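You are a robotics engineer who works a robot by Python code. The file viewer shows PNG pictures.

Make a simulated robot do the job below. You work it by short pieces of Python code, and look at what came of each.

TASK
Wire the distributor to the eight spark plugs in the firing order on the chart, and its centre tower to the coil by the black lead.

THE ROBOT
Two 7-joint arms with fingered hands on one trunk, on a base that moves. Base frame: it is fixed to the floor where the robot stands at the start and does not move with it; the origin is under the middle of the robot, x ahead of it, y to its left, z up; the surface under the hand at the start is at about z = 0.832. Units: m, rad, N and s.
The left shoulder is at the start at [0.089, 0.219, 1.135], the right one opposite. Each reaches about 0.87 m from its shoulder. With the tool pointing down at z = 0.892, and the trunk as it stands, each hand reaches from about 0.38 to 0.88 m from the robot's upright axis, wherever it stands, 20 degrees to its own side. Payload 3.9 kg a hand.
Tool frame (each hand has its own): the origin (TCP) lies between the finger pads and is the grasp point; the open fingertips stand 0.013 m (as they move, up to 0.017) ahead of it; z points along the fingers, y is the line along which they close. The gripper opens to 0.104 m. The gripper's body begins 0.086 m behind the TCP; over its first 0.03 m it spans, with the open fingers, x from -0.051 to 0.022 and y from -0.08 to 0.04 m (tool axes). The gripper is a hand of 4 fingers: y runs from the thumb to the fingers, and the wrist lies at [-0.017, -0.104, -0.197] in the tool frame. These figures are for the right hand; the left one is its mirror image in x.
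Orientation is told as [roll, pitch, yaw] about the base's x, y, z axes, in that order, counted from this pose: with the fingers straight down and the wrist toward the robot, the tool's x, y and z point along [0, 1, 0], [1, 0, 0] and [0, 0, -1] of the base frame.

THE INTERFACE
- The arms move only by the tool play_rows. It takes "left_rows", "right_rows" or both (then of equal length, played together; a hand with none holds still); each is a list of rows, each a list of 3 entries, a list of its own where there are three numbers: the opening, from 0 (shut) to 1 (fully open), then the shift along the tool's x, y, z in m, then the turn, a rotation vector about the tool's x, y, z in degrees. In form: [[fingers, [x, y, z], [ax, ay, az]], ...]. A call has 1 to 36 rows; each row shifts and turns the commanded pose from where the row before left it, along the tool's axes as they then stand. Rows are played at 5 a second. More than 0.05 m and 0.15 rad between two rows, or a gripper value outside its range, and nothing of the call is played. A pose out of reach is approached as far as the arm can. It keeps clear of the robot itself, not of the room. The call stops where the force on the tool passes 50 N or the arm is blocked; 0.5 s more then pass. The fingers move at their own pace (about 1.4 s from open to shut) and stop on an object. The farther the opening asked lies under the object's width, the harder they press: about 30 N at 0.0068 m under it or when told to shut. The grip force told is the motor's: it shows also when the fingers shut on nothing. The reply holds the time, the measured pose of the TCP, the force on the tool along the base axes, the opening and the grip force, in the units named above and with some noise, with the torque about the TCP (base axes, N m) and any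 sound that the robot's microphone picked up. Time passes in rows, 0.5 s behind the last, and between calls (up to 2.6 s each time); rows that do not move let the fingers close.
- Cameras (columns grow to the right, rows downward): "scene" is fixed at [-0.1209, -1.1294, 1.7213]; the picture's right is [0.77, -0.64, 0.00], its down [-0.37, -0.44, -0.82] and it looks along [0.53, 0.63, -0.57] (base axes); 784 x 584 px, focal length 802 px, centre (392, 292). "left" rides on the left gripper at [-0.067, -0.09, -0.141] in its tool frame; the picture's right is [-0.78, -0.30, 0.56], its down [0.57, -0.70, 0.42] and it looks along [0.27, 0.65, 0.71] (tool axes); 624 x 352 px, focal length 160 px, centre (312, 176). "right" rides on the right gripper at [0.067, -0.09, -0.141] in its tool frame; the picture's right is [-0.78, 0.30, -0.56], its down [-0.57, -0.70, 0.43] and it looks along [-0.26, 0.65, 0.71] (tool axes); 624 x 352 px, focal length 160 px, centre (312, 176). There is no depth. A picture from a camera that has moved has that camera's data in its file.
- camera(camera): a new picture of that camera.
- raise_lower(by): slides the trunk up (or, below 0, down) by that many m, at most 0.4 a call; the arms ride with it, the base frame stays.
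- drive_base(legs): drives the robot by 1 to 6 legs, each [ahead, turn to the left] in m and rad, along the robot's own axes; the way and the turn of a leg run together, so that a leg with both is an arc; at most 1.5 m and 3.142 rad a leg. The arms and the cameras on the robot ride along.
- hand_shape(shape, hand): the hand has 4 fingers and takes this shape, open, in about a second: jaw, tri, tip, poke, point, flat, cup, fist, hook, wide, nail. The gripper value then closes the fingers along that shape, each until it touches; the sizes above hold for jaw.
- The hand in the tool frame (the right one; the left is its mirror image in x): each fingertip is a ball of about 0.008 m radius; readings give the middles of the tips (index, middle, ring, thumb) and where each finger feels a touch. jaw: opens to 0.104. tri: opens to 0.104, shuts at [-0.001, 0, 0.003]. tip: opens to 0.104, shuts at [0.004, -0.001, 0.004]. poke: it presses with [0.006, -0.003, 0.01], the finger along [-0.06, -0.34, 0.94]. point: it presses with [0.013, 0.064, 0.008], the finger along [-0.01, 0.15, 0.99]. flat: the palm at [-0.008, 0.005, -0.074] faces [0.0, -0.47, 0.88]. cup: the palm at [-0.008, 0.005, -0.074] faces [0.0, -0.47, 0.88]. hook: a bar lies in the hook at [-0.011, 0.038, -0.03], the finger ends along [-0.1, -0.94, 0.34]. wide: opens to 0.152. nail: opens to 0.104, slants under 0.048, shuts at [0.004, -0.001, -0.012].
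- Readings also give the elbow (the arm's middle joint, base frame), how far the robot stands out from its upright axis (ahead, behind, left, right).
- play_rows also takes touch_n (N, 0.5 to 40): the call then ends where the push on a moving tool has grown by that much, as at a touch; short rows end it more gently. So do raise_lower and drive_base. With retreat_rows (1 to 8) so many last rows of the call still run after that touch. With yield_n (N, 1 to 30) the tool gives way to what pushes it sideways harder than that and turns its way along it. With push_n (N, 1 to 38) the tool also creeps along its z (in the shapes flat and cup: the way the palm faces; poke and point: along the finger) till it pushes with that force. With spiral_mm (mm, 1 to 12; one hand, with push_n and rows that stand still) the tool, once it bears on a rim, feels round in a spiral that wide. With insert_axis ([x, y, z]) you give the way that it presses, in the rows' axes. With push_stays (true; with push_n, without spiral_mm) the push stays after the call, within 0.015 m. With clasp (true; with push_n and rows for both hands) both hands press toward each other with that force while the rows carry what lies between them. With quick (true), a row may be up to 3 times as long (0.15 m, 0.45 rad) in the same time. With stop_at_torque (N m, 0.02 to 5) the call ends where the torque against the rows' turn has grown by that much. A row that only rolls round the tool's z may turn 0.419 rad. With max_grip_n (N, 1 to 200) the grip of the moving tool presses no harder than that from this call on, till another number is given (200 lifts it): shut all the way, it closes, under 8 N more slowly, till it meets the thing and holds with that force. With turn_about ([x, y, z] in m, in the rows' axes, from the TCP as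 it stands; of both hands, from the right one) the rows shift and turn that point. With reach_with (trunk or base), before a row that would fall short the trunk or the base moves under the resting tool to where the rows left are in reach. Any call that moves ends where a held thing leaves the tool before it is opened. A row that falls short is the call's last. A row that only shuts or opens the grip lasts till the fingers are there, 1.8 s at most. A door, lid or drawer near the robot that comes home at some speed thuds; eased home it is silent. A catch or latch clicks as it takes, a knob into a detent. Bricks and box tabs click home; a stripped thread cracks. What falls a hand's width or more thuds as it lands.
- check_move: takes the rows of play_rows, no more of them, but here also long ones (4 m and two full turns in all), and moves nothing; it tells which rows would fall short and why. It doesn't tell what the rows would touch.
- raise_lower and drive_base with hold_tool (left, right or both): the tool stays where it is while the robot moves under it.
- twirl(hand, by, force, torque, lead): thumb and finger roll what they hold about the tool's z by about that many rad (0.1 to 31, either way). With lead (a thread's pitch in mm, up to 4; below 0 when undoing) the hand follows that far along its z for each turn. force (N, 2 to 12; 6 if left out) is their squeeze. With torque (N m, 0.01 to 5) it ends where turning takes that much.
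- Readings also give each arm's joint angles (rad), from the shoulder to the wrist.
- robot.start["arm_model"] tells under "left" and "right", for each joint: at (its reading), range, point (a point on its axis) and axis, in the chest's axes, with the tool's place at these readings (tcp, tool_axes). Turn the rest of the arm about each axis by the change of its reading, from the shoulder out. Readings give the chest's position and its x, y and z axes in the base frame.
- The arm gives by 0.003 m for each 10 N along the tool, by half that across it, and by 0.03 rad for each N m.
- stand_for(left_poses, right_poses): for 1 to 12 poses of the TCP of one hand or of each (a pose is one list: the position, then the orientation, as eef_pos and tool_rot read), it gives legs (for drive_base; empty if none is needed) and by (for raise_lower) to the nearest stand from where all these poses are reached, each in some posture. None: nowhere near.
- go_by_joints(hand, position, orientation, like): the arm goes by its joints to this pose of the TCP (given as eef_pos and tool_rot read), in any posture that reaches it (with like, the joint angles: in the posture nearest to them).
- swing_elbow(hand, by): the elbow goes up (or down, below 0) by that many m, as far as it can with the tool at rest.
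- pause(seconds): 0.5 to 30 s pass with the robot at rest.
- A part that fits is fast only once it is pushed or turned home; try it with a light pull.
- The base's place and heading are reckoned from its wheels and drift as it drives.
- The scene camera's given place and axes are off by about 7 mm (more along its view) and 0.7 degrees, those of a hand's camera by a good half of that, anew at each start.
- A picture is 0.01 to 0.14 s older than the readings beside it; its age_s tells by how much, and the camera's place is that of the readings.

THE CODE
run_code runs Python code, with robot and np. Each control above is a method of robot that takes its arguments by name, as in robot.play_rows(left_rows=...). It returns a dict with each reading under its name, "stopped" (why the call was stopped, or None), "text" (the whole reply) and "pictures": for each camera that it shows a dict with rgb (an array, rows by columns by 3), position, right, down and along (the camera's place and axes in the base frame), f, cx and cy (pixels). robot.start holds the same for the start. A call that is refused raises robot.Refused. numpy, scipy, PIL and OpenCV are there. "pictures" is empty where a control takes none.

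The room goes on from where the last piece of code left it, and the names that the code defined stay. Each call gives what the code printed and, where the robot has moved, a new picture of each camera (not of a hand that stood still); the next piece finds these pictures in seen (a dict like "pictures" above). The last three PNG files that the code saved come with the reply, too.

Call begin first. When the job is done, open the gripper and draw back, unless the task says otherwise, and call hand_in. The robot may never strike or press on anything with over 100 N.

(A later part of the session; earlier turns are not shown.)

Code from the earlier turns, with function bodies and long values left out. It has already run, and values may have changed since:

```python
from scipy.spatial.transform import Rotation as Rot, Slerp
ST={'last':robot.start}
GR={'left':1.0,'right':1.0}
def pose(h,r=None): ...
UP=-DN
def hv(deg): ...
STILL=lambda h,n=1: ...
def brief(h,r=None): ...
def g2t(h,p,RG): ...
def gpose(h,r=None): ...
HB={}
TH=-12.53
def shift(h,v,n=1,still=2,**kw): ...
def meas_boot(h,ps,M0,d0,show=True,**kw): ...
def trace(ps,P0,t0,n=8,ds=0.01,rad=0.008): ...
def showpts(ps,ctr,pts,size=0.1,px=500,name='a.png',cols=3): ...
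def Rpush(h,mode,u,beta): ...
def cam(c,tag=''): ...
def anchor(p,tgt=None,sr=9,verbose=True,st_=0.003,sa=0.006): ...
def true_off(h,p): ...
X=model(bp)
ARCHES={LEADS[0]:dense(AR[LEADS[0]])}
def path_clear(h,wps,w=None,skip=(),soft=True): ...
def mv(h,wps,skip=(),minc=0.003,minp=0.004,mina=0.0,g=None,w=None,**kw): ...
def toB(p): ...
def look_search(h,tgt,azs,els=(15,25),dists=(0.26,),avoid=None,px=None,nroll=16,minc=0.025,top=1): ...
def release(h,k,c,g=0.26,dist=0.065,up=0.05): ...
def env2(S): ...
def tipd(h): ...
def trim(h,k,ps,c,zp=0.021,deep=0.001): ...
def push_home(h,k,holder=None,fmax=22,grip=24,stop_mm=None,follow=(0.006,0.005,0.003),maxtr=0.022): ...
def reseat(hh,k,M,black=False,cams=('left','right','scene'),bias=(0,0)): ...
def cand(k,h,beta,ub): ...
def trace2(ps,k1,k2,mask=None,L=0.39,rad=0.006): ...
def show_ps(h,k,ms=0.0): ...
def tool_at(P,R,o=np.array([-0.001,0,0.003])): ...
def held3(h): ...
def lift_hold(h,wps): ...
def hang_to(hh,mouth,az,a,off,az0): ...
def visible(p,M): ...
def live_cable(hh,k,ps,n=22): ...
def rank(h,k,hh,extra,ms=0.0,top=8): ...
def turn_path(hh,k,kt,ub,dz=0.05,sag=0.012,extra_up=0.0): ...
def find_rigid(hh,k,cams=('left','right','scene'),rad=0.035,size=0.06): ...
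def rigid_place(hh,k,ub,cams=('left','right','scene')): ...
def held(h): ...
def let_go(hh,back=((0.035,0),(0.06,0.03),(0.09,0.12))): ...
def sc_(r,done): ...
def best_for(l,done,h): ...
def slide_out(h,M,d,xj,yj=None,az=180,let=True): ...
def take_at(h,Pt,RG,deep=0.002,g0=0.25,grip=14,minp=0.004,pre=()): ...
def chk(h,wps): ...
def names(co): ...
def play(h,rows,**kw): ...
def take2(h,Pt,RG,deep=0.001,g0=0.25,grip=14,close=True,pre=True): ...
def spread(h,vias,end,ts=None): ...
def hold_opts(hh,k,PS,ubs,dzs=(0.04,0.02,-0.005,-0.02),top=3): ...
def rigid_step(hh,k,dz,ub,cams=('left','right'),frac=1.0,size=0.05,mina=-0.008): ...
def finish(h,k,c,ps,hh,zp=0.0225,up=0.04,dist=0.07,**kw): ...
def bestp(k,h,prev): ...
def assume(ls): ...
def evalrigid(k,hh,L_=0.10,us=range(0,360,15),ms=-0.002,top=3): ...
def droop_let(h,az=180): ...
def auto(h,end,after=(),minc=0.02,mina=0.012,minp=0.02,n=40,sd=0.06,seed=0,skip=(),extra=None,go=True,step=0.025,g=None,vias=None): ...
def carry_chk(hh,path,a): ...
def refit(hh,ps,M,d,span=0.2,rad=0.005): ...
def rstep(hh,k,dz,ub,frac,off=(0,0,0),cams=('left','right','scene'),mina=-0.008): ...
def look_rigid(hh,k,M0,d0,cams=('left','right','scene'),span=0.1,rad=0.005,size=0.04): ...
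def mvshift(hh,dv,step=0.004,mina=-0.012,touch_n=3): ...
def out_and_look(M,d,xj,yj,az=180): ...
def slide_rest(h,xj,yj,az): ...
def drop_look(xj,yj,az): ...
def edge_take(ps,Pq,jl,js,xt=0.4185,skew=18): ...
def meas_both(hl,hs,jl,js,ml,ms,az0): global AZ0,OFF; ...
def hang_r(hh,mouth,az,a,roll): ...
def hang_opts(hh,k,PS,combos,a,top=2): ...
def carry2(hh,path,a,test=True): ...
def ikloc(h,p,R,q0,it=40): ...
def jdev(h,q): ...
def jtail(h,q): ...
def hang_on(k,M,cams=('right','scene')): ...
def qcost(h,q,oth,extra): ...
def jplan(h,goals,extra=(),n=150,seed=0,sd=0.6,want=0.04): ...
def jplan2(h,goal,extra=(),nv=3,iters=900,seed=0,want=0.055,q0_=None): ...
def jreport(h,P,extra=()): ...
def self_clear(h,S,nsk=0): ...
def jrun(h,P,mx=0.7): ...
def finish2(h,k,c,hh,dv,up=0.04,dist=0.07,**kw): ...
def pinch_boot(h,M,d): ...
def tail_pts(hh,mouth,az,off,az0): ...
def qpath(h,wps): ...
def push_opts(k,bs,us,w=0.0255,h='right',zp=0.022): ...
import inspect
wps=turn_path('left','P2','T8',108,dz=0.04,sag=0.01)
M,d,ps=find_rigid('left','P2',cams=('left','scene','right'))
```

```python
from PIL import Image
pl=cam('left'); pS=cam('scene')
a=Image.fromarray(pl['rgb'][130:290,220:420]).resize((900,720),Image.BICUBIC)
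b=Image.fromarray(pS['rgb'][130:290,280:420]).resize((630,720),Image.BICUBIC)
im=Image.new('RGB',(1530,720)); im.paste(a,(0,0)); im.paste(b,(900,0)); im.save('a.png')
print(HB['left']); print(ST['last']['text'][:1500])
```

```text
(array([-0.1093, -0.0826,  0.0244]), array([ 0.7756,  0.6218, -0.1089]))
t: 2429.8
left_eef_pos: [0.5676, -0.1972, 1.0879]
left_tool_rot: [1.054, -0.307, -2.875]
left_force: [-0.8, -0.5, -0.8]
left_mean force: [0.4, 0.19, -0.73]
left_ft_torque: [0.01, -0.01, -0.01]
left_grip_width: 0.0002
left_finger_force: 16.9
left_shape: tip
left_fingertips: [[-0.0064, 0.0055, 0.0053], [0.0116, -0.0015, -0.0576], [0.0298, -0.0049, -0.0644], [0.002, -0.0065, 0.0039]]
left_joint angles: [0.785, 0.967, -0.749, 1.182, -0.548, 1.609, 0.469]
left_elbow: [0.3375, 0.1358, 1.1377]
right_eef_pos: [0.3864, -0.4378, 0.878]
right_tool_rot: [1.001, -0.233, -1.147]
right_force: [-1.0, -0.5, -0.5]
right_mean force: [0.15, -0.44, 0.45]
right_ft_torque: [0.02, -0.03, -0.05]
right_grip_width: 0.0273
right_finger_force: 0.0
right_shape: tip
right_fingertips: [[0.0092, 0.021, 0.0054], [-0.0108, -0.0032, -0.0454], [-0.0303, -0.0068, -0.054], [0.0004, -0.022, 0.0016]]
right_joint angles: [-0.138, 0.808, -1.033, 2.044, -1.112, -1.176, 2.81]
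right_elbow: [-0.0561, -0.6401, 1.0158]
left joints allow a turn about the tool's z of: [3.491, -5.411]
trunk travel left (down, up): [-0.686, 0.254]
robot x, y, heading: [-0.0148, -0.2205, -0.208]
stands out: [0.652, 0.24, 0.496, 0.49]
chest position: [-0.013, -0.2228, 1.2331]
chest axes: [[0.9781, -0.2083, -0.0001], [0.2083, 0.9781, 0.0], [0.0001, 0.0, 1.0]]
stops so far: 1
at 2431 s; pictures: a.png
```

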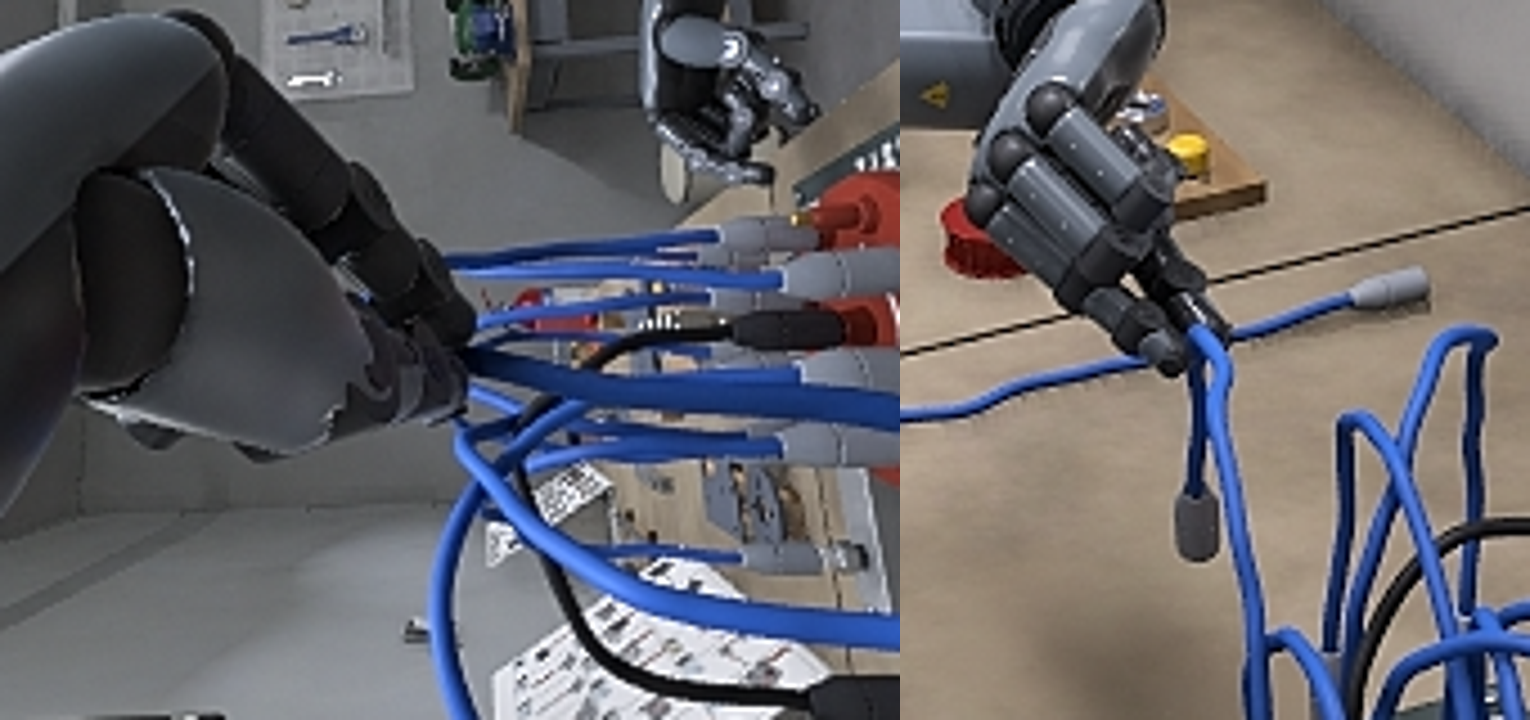

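```python
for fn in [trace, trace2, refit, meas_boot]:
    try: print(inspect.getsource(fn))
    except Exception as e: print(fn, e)
pr=cam('right'); Image.fromarray(pr['rgb']).resize((1248,704)).save('a.png')
try:
    LP2=look_search('right',X['P2']+UP*0.06,[190,200,210,220,230],els=(0,10,20),dists=(0.24,0.28))
    print(toB(LP2[0]))
except Exception as e: print(e)
```

```text
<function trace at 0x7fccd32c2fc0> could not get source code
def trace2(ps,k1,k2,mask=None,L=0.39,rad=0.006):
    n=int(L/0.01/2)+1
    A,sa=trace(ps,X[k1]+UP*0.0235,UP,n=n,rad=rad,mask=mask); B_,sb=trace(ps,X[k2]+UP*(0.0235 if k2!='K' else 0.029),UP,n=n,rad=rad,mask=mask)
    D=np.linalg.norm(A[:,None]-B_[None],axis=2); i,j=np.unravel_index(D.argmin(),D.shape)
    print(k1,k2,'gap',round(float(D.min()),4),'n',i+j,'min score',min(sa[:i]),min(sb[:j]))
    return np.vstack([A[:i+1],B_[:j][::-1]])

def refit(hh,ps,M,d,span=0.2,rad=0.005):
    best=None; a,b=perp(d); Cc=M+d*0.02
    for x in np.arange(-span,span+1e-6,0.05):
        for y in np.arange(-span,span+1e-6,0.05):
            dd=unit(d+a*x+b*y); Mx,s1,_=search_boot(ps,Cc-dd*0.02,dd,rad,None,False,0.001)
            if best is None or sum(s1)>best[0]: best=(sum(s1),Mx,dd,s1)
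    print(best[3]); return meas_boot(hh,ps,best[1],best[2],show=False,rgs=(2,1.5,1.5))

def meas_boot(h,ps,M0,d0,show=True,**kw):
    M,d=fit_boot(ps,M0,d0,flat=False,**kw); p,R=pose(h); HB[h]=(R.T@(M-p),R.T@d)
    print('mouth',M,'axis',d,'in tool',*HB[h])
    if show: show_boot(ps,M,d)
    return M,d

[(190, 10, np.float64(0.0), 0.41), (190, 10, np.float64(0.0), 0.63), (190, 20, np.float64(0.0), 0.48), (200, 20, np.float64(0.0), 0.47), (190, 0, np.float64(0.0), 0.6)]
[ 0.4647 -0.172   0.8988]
at 2431 s; pictures: a.png
```

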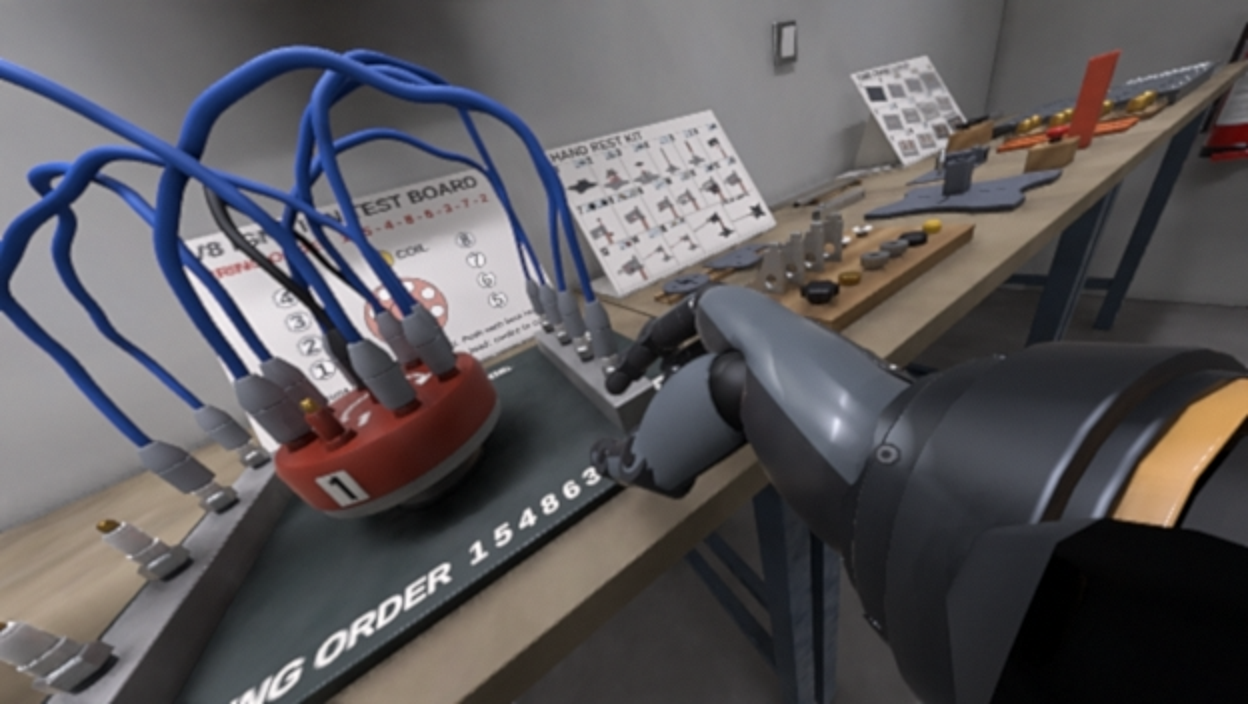

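```python
wp=auto('right',LP2,go=False); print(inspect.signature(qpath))
try: print(qpath('right',wp))
except Exception as e: print('q',e)
mv('right',wp,step=0.02,touch_n=5,mina=-0.02,minc=0.0,minp=0.0); brief('right')
M,d,ps=look_rigid('left','P2',M,d,size=0.07)
Image.fromarray(ps[1]['rgb']).resize((1248,704)).save('b.png')
```

```text
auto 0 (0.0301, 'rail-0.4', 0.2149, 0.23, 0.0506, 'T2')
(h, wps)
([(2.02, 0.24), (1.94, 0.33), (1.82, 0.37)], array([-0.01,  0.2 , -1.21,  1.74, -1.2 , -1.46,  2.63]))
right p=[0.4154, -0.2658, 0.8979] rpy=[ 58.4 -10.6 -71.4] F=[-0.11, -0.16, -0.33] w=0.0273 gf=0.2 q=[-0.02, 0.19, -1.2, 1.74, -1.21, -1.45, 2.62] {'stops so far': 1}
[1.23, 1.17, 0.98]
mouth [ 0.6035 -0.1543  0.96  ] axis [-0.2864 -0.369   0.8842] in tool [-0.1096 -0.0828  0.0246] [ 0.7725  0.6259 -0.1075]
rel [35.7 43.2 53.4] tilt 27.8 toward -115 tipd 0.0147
at 2438 s; pictures: scene, right, a.png, b.png
```

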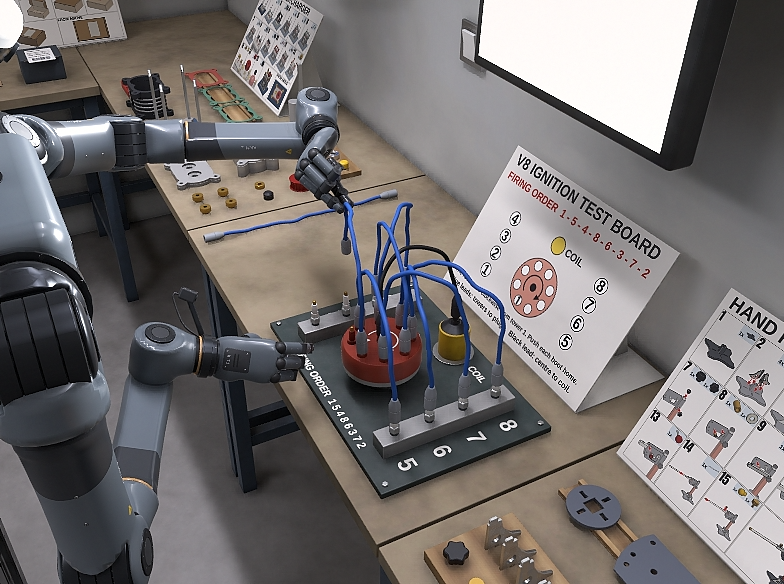

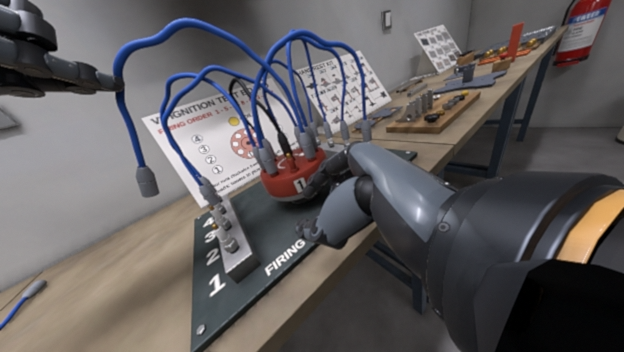

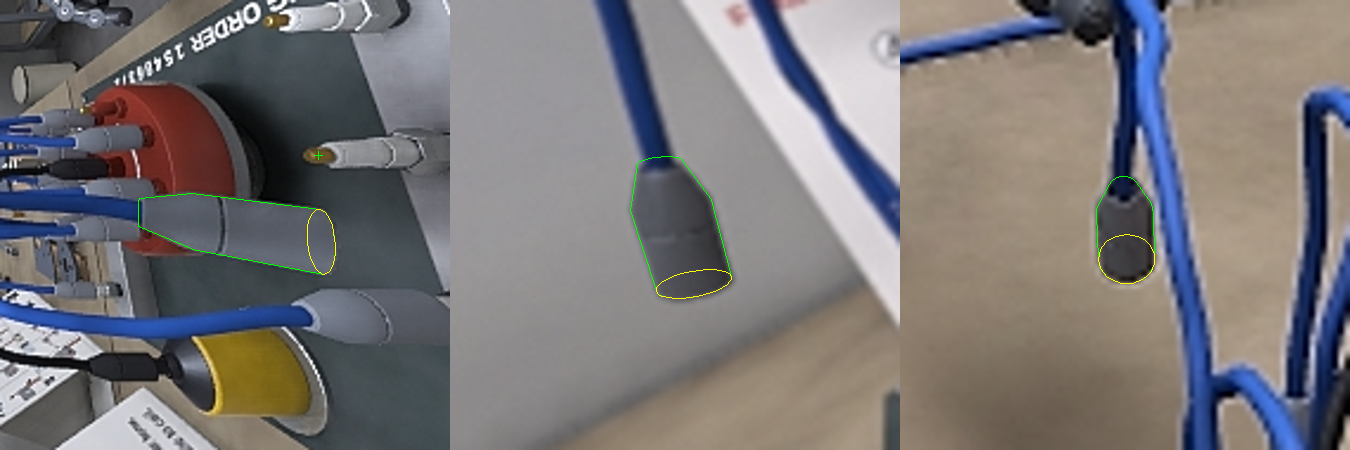

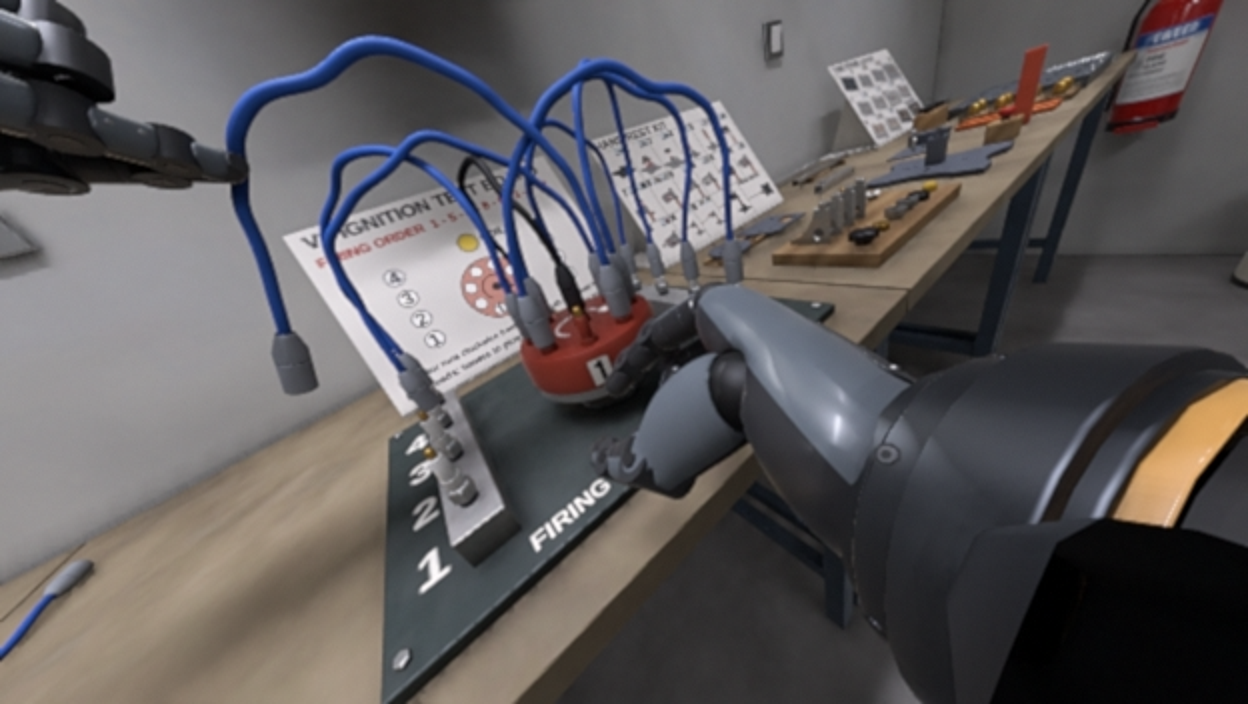

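```python
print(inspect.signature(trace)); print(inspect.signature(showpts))
A,sa=trace(ps,M+d*0.042,d,n=16,rad=0.005)
p_,R_=pose('left')
print(np.round((A-p_)@R_*1000,1)); print(sa)
B_,sb=trace(ps,X['T8']+UP*0.0235,UP,n=32,rad=0.006); print(np.round(((B_-p_)@R_*1000)[-12:],1)); print(sb)
print(np.array([toB(b) for b in B_]).round(3))
ft=np.array(ST['last']['left_fingertips']); tips=[p_+R_@ft[0],p_+R_@ft[3]]
showpts(ps,p_,tips+list(A[5:14])+list(B_[-8:]),0.04)
```

```text
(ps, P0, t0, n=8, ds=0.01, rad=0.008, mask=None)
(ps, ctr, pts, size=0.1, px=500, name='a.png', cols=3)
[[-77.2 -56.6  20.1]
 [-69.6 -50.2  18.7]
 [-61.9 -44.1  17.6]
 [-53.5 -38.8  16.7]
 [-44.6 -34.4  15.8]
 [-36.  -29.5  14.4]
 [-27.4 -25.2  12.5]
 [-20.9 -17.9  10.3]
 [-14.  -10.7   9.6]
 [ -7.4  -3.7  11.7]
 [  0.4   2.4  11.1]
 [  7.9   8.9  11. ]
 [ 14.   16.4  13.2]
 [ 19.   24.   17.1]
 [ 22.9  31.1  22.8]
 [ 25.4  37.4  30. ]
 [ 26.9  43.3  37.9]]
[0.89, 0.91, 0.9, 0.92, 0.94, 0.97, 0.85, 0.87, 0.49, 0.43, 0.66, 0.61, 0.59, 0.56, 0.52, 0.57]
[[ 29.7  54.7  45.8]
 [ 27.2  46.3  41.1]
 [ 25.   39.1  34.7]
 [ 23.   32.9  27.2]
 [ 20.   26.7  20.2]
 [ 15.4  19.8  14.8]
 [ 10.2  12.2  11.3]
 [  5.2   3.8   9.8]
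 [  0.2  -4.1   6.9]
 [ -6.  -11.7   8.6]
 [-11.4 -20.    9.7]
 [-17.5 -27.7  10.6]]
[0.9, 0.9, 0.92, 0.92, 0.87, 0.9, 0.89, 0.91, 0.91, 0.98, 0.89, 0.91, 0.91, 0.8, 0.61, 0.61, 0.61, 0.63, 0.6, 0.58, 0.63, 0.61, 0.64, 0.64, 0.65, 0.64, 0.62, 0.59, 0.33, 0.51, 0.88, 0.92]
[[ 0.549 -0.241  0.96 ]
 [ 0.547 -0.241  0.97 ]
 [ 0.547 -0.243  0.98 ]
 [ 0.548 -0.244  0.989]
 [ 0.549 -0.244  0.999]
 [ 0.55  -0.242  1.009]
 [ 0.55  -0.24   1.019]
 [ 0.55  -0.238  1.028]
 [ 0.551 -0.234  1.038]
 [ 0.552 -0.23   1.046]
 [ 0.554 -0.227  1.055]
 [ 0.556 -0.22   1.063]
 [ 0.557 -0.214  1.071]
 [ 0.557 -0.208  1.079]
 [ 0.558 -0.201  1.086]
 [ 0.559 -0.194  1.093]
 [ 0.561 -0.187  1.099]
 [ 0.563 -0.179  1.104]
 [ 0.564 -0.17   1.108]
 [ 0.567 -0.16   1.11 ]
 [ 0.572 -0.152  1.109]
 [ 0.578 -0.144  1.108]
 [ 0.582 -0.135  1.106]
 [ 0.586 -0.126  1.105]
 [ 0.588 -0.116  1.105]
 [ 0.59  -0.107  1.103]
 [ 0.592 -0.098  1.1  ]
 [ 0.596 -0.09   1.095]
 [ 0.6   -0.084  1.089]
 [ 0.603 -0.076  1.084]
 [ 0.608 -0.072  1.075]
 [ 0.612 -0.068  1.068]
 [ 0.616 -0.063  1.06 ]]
at 2438 s; pictures: a.png
```

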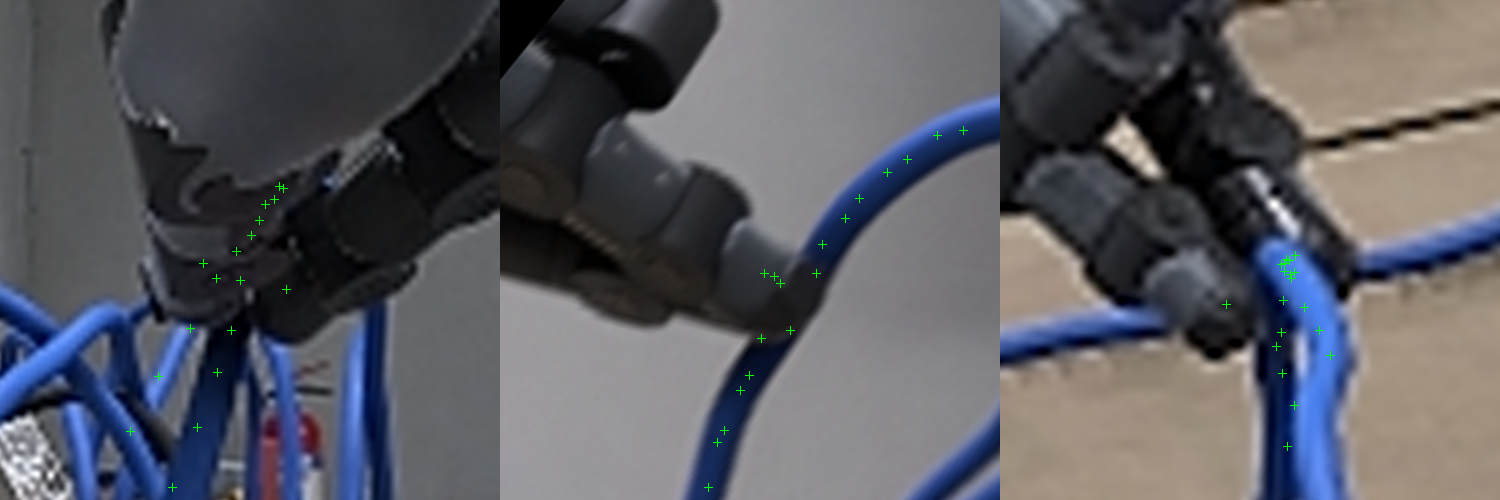

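```python
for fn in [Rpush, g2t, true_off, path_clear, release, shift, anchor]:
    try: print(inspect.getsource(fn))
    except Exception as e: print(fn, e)
c=cand('P2','right',52,220); u=220+TH; RG=Rpush('right','up',u,52); print(RG.round(3))
Rt=Rot.align_vectors([d],[UP])[0].as_matrix(); RGt=Rt@RG; gB=M+d*0.022
print(toB(gB))
wp=[g2t('right',gB+Rt@(hv(u)*0.07),RGt),g2t('right',gB+Rt@(hv(u)*0.03),RGt),g2t('right',gB,RGt)]
print(path_clear('right',wp),chk('right',wp).split('\n')[0][:200]); print(qpath('right',wp))
```

```text
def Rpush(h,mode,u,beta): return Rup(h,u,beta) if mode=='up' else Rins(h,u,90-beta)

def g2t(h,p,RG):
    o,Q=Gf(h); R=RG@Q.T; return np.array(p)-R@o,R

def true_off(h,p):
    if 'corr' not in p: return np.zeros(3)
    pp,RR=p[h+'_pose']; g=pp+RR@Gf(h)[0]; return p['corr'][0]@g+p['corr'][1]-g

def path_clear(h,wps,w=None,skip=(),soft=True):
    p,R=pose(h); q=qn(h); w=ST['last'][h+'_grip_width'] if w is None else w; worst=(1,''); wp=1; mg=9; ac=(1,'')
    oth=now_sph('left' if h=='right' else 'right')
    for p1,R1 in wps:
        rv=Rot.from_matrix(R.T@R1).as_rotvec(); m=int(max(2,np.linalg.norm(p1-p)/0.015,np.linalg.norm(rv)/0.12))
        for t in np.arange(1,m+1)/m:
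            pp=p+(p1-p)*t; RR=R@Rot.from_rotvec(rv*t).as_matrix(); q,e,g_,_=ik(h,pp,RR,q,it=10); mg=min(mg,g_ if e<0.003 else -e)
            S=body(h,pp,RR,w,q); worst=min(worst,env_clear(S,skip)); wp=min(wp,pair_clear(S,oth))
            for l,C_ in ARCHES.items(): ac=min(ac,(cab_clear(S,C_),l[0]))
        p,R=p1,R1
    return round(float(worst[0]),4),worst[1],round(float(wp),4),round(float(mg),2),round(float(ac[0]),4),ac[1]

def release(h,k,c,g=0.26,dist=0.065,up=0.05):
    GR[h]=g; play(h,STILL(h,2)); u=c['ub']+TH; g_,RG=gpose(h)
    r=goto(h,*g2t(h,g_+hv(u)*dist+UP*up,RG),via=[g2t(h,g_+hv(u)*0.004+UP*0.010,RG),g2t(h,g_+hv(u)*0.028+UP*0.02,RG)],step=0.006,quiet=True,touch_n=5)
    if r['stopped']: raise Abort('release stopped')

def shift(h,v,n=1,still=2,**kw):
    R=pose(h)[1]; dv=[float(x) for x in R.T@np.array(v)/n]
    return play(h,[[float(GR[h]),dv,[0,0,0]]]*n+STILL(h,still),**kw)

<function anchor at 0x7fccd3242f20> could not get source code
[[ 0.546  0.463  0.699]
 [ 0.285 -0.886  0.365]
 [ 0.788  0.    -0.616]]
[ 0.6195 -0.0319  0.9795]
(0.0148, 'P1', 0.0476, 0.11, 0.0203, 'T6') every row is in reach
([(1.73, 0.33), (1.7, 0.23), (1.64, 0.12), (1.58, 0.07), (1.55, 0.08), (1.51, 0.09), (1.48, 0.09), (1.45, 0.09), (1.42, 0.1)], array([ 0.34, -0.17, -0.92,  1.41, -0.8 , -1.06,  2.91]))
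at 2438 s; pictures: scene
```

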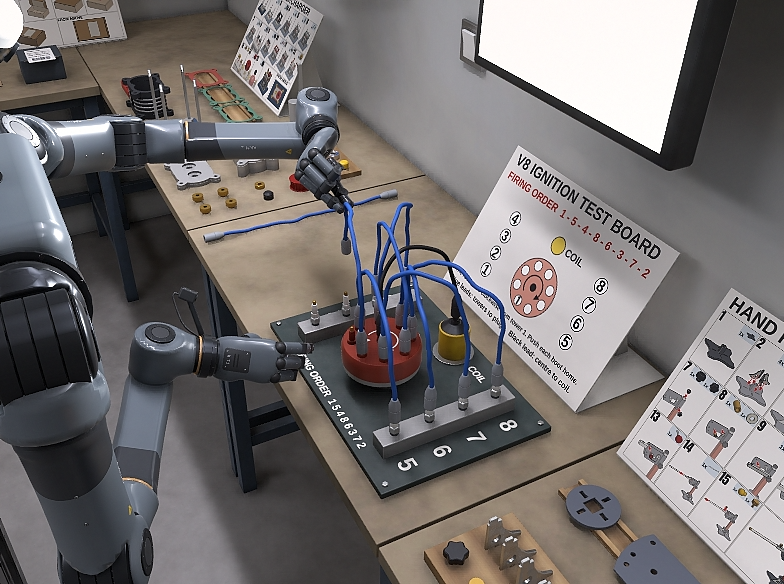

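```python
ARCHES[('T8','tmp')]=np.vstack([B_[:30]])
res={}
for ub in (195,205,215,225):
  for beta in (42,52,62):
    u=ub+TH; RG=Rpush('right','up',u,beta); RGt=Rt@RG
    wp=[g2t('right',gB+Rt@(hv(u)*0.07)+UP*0.01,RGt),g2t('right',gB+Rt@(hv(u)*0.03),RGt),g2t('right',gB,RGt)]
    wp2=[g2t('right',X['P2']+UP*0.05,RG),g2t('right',X['P2']+UP*0.002,RG)]
    a1=path_clear('right',wp); a2=path_clear('right',wp+wp2,skip=('P2',),w=0.02)
    print(ub,beta,a1,a2)
```

```text
195 42 (0.0277, 'P1', 0.0007, -0.02, 0.03, 'T6') (-0.0012, 'P1', -0.0267, -0.02, 0.0317, 'T6')
195 52 (0.0199, 'P1', 0.0185, -0.04, 0.0298, 'T6') (-0.0063, 'P1', -0.003, -0.04, 0.0316, 'T6')
195 62 (0.0113, 'P1', 0.0395, -0.07, 0.0297, 'T6') (-0.0088, 'P1', 0.0269, -0.07, 0.0316, 'T6')
205 42 (0.0219, 'P1', 0.0129, 0.05, 0.0268, 'T6') (0.0062, 'P1', -0.0208, 0.05, 0.0286, 'T6')
205 52 (0.0123, 'P1', 0.0314, -0.01, 0.0269, 'T6') (0.0027, 'P1', 0.0084, -0.01, 0.0291, 'T6')
205 62 (0.0041, 'P1', 0.0535, -0.05, 0.0269, 'T6') (0.001, 'P1', 0.0383, -0.05, 0.0292, 'T6')
215 42 (0.0244, 'P1', 0.0233, 0.08, 0.0224, 'T6') (0.0149, 'P1', -0.0077, 0.08, 0.0244, 'T6')
215 52 (0.0154, 'P1', 0.0427, 0.08, 0.0228, 'T6') (0.0121, 'P1', 0.0209, 0.08, 0.0216, 'T2')
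215 62 (0.0074, 'P1', 0.0643, -0.02, 0.0229, 'T6') (0.0074, 'P1', 0.0491, -0.02, 0.0197, 'T2')
225 42 (0.0164, 'T2', 0.0323, 0.15, 0.0152, 'T2') (0.0111, 'T2', 0.0036, 0.15, 0.0152, 'T2')
225 52 (0.0135, 'T2', 0.0518, 0.14, 0.0164, 'T2') (0.0062, 'cap', 0.0319, 0.14, 0.0115, 'T2')
225 62 (0.01, 'P2', 0.0727, -0.01, 0.0179, 'T2') (0.0006, 'cap', 0.0579, -0.01, 0.0101, 'T2')
at 2438 s; pictures: none, as the robot has not moved
```

```python
u=220+TH; RG=Rpush('right','up',u,52); RGt=Rt@RG
wp=[g2t('right',gB+Rt@(hv(u)*0.07)+UP*0.012,RGt),g2t('right',gB+Rt@(hv(u)*0.032),RGt)]
print(path_clear('right',wp,w=0.033))
mv('right',wp,g=0.32,step=0.015,touch_n=4,exact=True); brief('right')
M,d,ps=look_rigid('left','P2',M,d,size=0.06)
print(true_off('right',ps[1])*1000, true_off('left',ps[0])*1000)
```

```text
(0.0194, 'P1', 0.0764, 0.15, 0.0266, 'T2')
right p=[0.566, -0.1761, 0.9621] rpy=[ 76.7  25.  -63.4] F=[0.19, 0.0, 0.17] w=0.0292 gf=0.2 q=[0.35, -0.03, -1.04, 1.52, -0.74, -1.14, 3.01] {'stops so far': 1}
[1.19, 1.15, 0.98]
mouth [ 0.6042 -0.1564  0.9587] axis [-0.2877 -0.368   0.8842] in tool [-0.1096 -0.0833  0.0271] [ 0.7716  0.6269 -0.1076]
rel [36.3 41.2 52.1] tilt 27.9 toward -116 tipd 0.0147
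[0. 0. 0.] [ 0.0879 -0.2009  1.0698]
at 2449 s; pictures: scene, right, a.png
```

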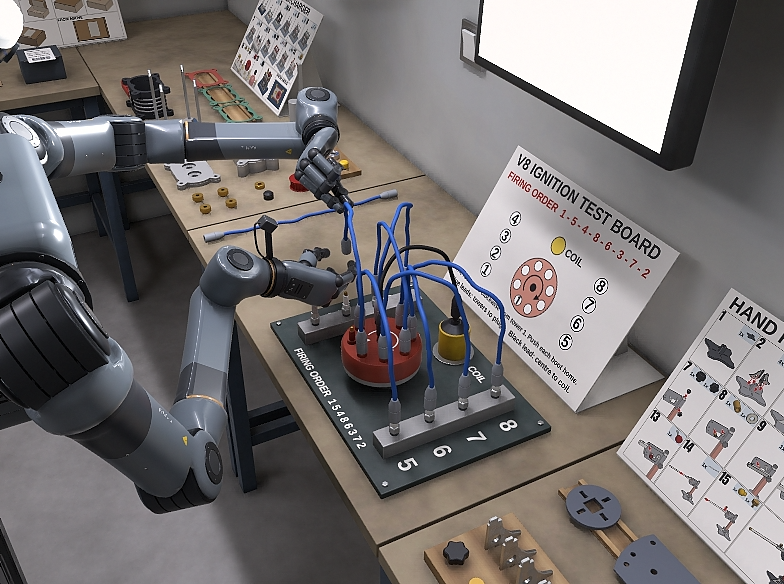

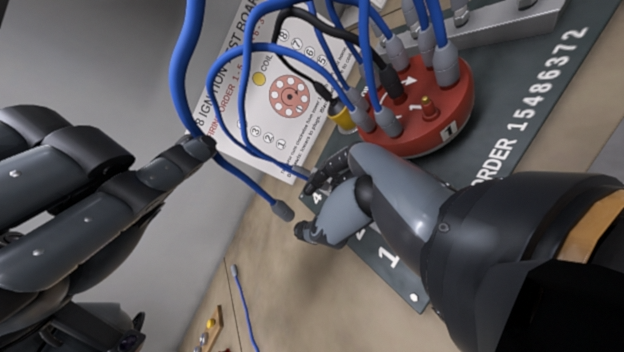

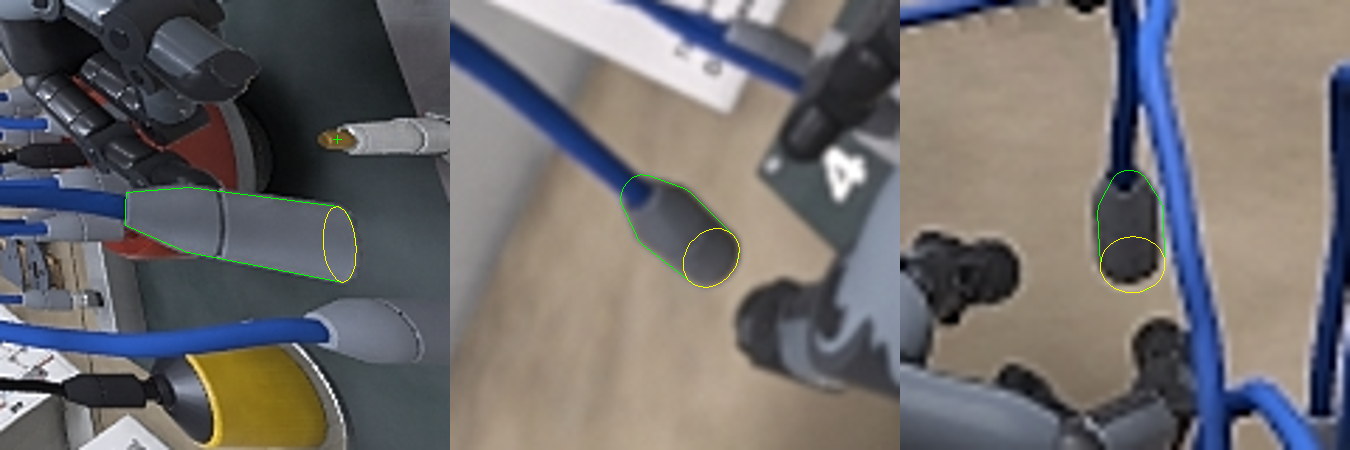

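```python
gB=M+d*0.021
mv('right',[g2t('right',gB,RGt)],step=0.005,touch_n=3,exact=True); brief('right')
ps=[anchor(cam(n),X['P2'],verbose=True) for n in ('left','right','scene')]
p_,R_=pose('right'); ft=np.array(ST['last']['right_fingertips']); tips=[p_+R_@ft[0],p_+R_@ft[3]]
print((gpose('right')[0]-gB)*1000)
showpts(ps,gB,tips+[gB,gpose('right')[0]],0.04)
```

```text
right p=[0.5932, -0.1682, 0.974] rpy=[ 76.7  24.4 -63.3] F=[0.02, -0.08, 0.38] w=0.0292 gf=0.1 q=[0.45, -0.07, -1.02, 1.42, -0.69, -1.14, 3.01] {'stops so far': 1}
left anchor mm [-0.4 -0.6  0.7] deg [-0.05 -0.09 -0.1 ] n 2 rms 0.16
right no anchor 1
scene anchor mm [ 0.1 -0.2  0.2] deg [0.02 0.01 0.05] n 3 rms 0.18
[-0.8029 -2.6564 -0.0984]
at 2452 s; pictures: scene, right, a.png
```

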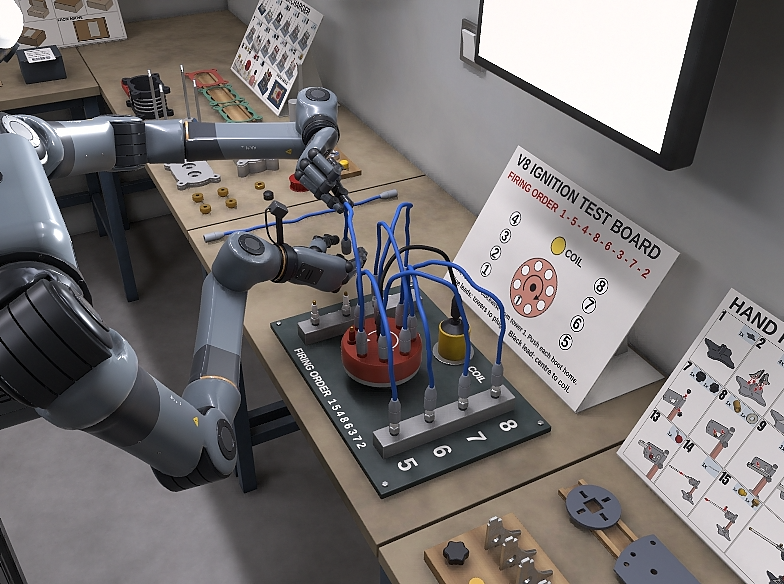

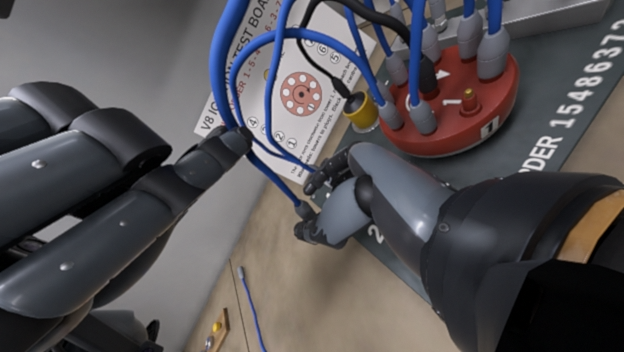

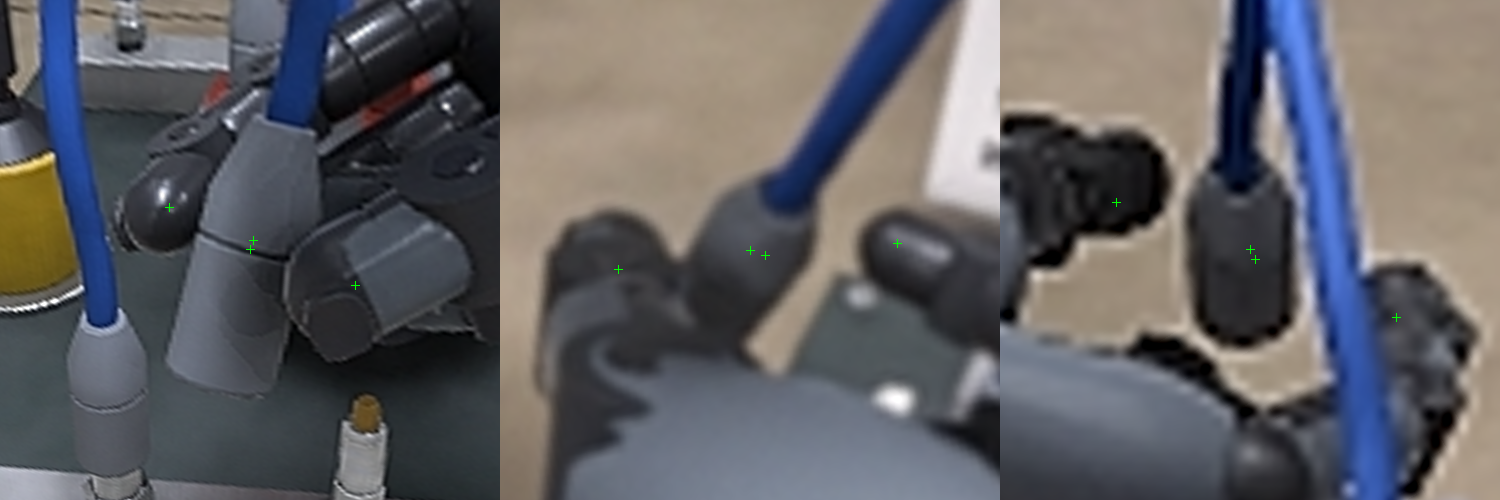

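```python
for i in range(2):
    e=gB-gpose('right')[0]
    if np.linalg.norm(e)<0.0005: break
    shift('right',e,1,3); print((gpose('right')[0]-gB)*1000)
GR['right']=0.0
r=play('right',STILL('right',4),max_grip_n=10); print(r['right_grip_width'],r.get('right_touch'),tipd('right'),r.get('right_mean force'))
ps=[anchor(cam(n),X['P2'],verbose=False) for n in ('left','right','scene')]
p_,R_=pose('right'); ft=np.array(ST['last']['right_fingertips']); tips=[p_+R_@ft[0],p_+R_@ft[3]]
showpts(ps,gB,tips+[gB,gpose('right')[0]],0.04)
```

```text
[1.2965 1.6391 1.5044]
[-0.6063  1.0434  0.1061]
0.01 [[0.0071, 0.0072, 0.0041], None, None, [0.0002, -0.0091, 0.0025]] 0.0278 [0.07, -0.05, 0.0]
at 2456 s; pictures: scene, right, a.png
```

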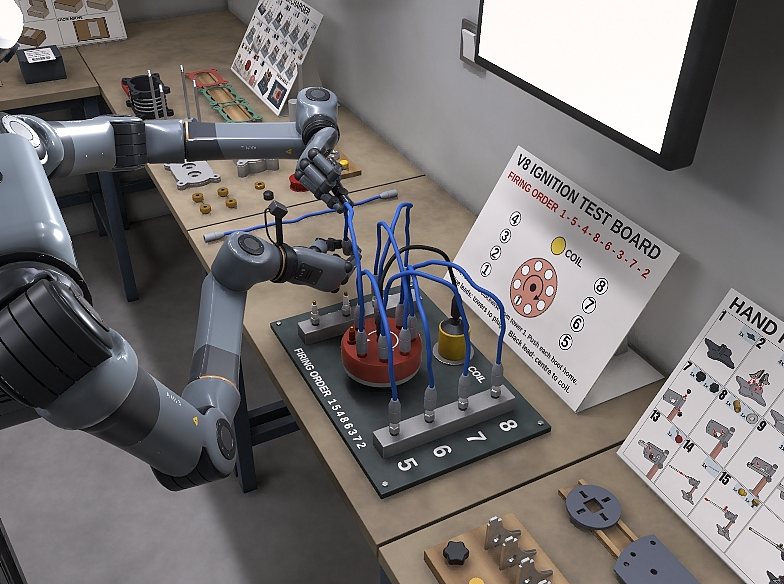

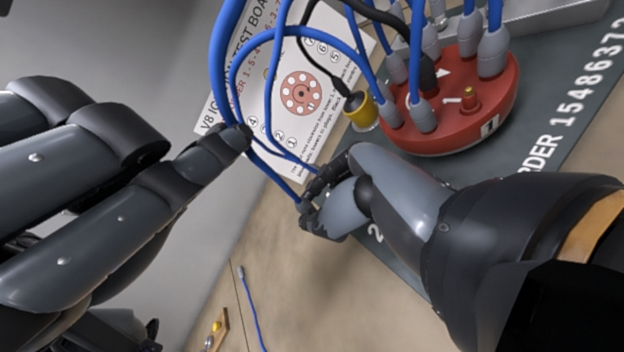

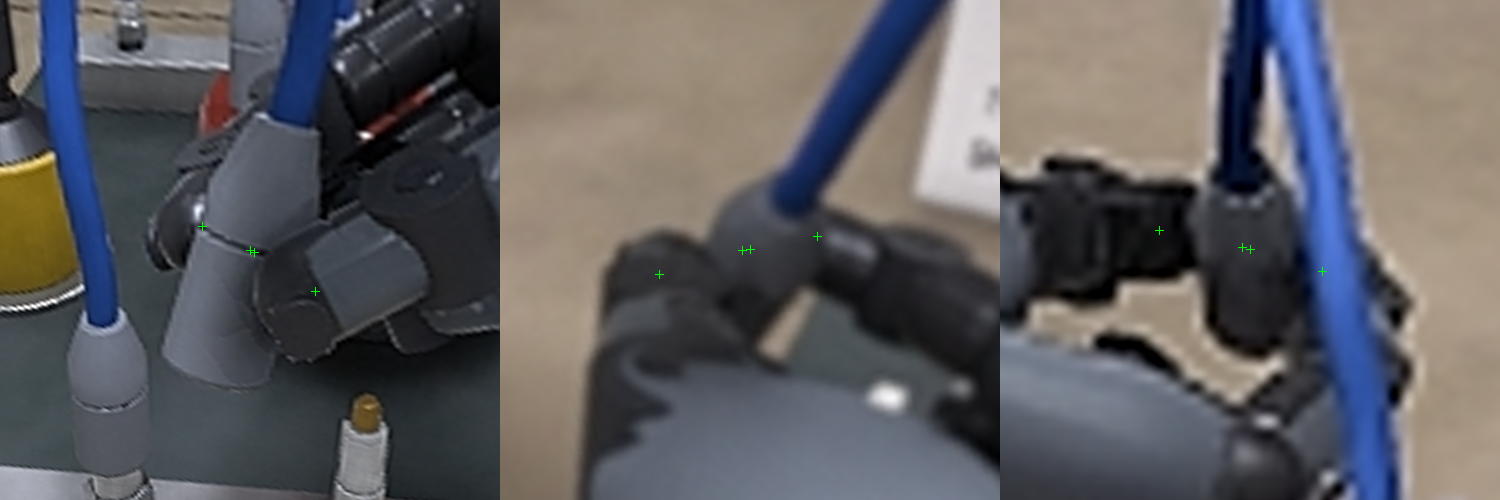

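```python
GR['left']=0.16; play('left',STILL('left',1))
p_,R_=pose('left'); mv('left',[(p_-R_[:,2]*0.045+UP*0.01,R_)],step=0.012,mina=-0.05,touch_n=4)
r=play('right',STILL('right',1)); print(r['right_grip_width'],r.get('right_touch'))
ARCHES.pop(('T8','tmp'),None)
mv('right',[g2t('right',X['P2']+UP*0.045,RG)],step=0.008,astep=0.05,touch_n=3,skip=('P2',)); r=ST['last']; print(r['right_grip_width'],r.get('right_touch')); brief('right')
g_=gpose('right')[0]; M0=g_-UP*0.021
M,d,ps=look_rigid('right','P2',M0,UP,span=0.35,rad=0.004,size=0.05)
```

```text
0.01 [[0.0077, 0.0069, 0.0035], None, None, [0.0021, -0.0091, 0.0029]]
0.0096 [[0.0071, 0.0074, 0.0043], None, None, [0.0023, -0.0087, 0.0034]]
right p=[0.5618, -0.1999, 0.9492] rpy=[ 51.4  10.9 -70.9] F=[-0.44, -0.22, -0.01] w=0.0096 gf=9.9 q=[0.56, -0.02, -1.08, 1.53, -0.43, -1.56, 2.62] {'right_touch': [[0.0071, 0.0074, 0.0043], None, None, [0.0023, -0.0087, 0.0034]], 'stops so far': 1}
[0.99, 0.7]
mouth [ 0.569  -0.1983  0.9317] axis [-0.0264  0.0378  0.9989] in tool [-0.0087  0.0041  0.0164] [ 0.7522 -0.2322 -0.6167]
rel [ 1.2 -0.7 25.2] tilt 2.6 toward 137 tipd 0.0279
at 2463 s; pictures: scene, right, left, a.png
```

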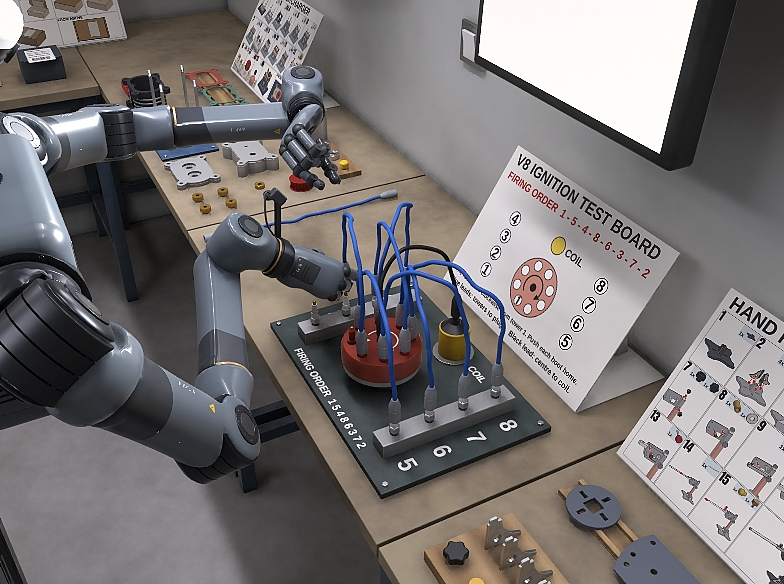

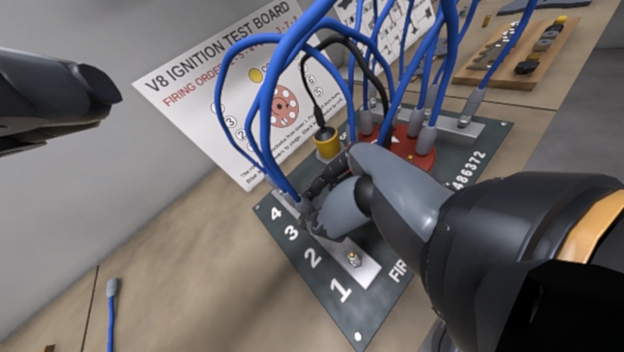

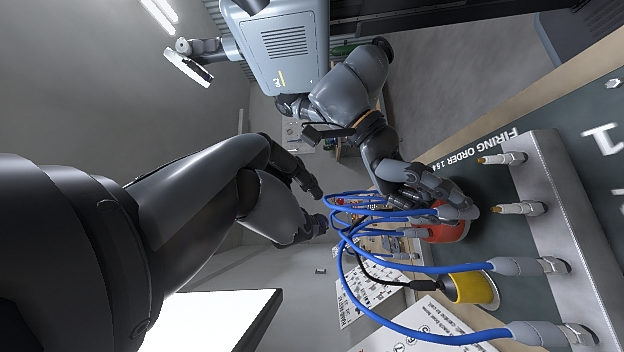

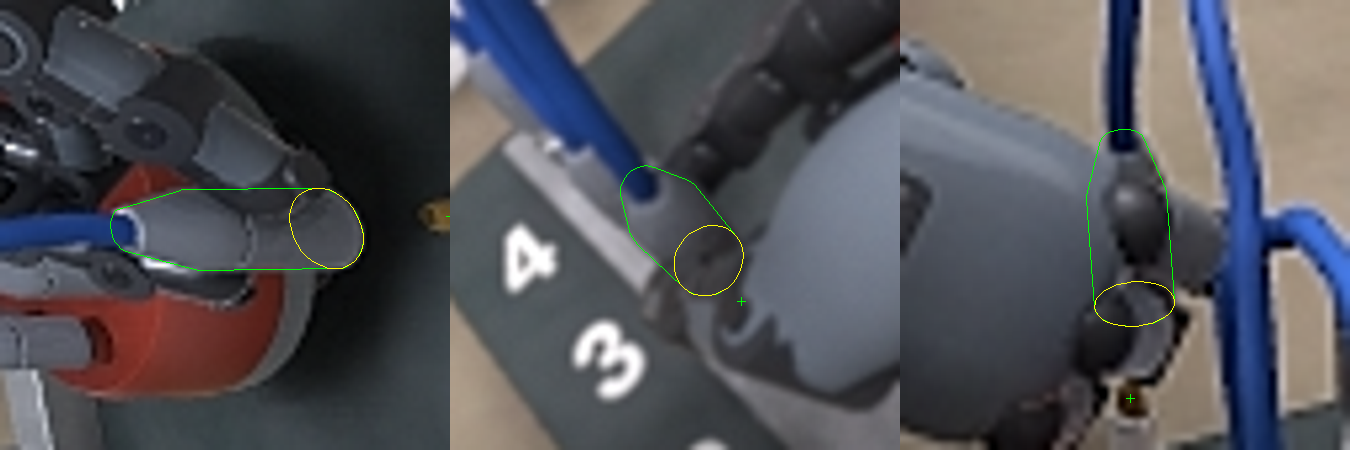

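```python
dv=X['P2']+UP*0.009-M; shift('right',dv,4,2,touch_n=3); r=ST['last']; print(r['right_grip_width'],r.get('right_touch'))
M,d,ps=look_rigid('right','P2',X['P2']+UP*0.009,d,span=0.15,rad=0.003,size=0.04,cams=('left','right'))
print(((gpose('right')[0]-X['P2'])*1000).round(1))
```

```text
0.0096 [[0.0071, 0.0066, 0.0037], None, None, [0.002, -0.0094, 0.0033]]
[1.01, 0.65]
mouth [ 0.5679 -0.1968  0.9171] axis [-0.0324  0.0155  0.9994] in tool [-0.008   0.0015  0.0146] [ 0.7472 -0.2135 -0.6293]
rel [ 0.1  0.7 10.5] tilt 2.1 toward 167 tipd 0.0279
[-0.8 -0.5 26.9]
at 2464 s; pictures: scene, right, a.png
```

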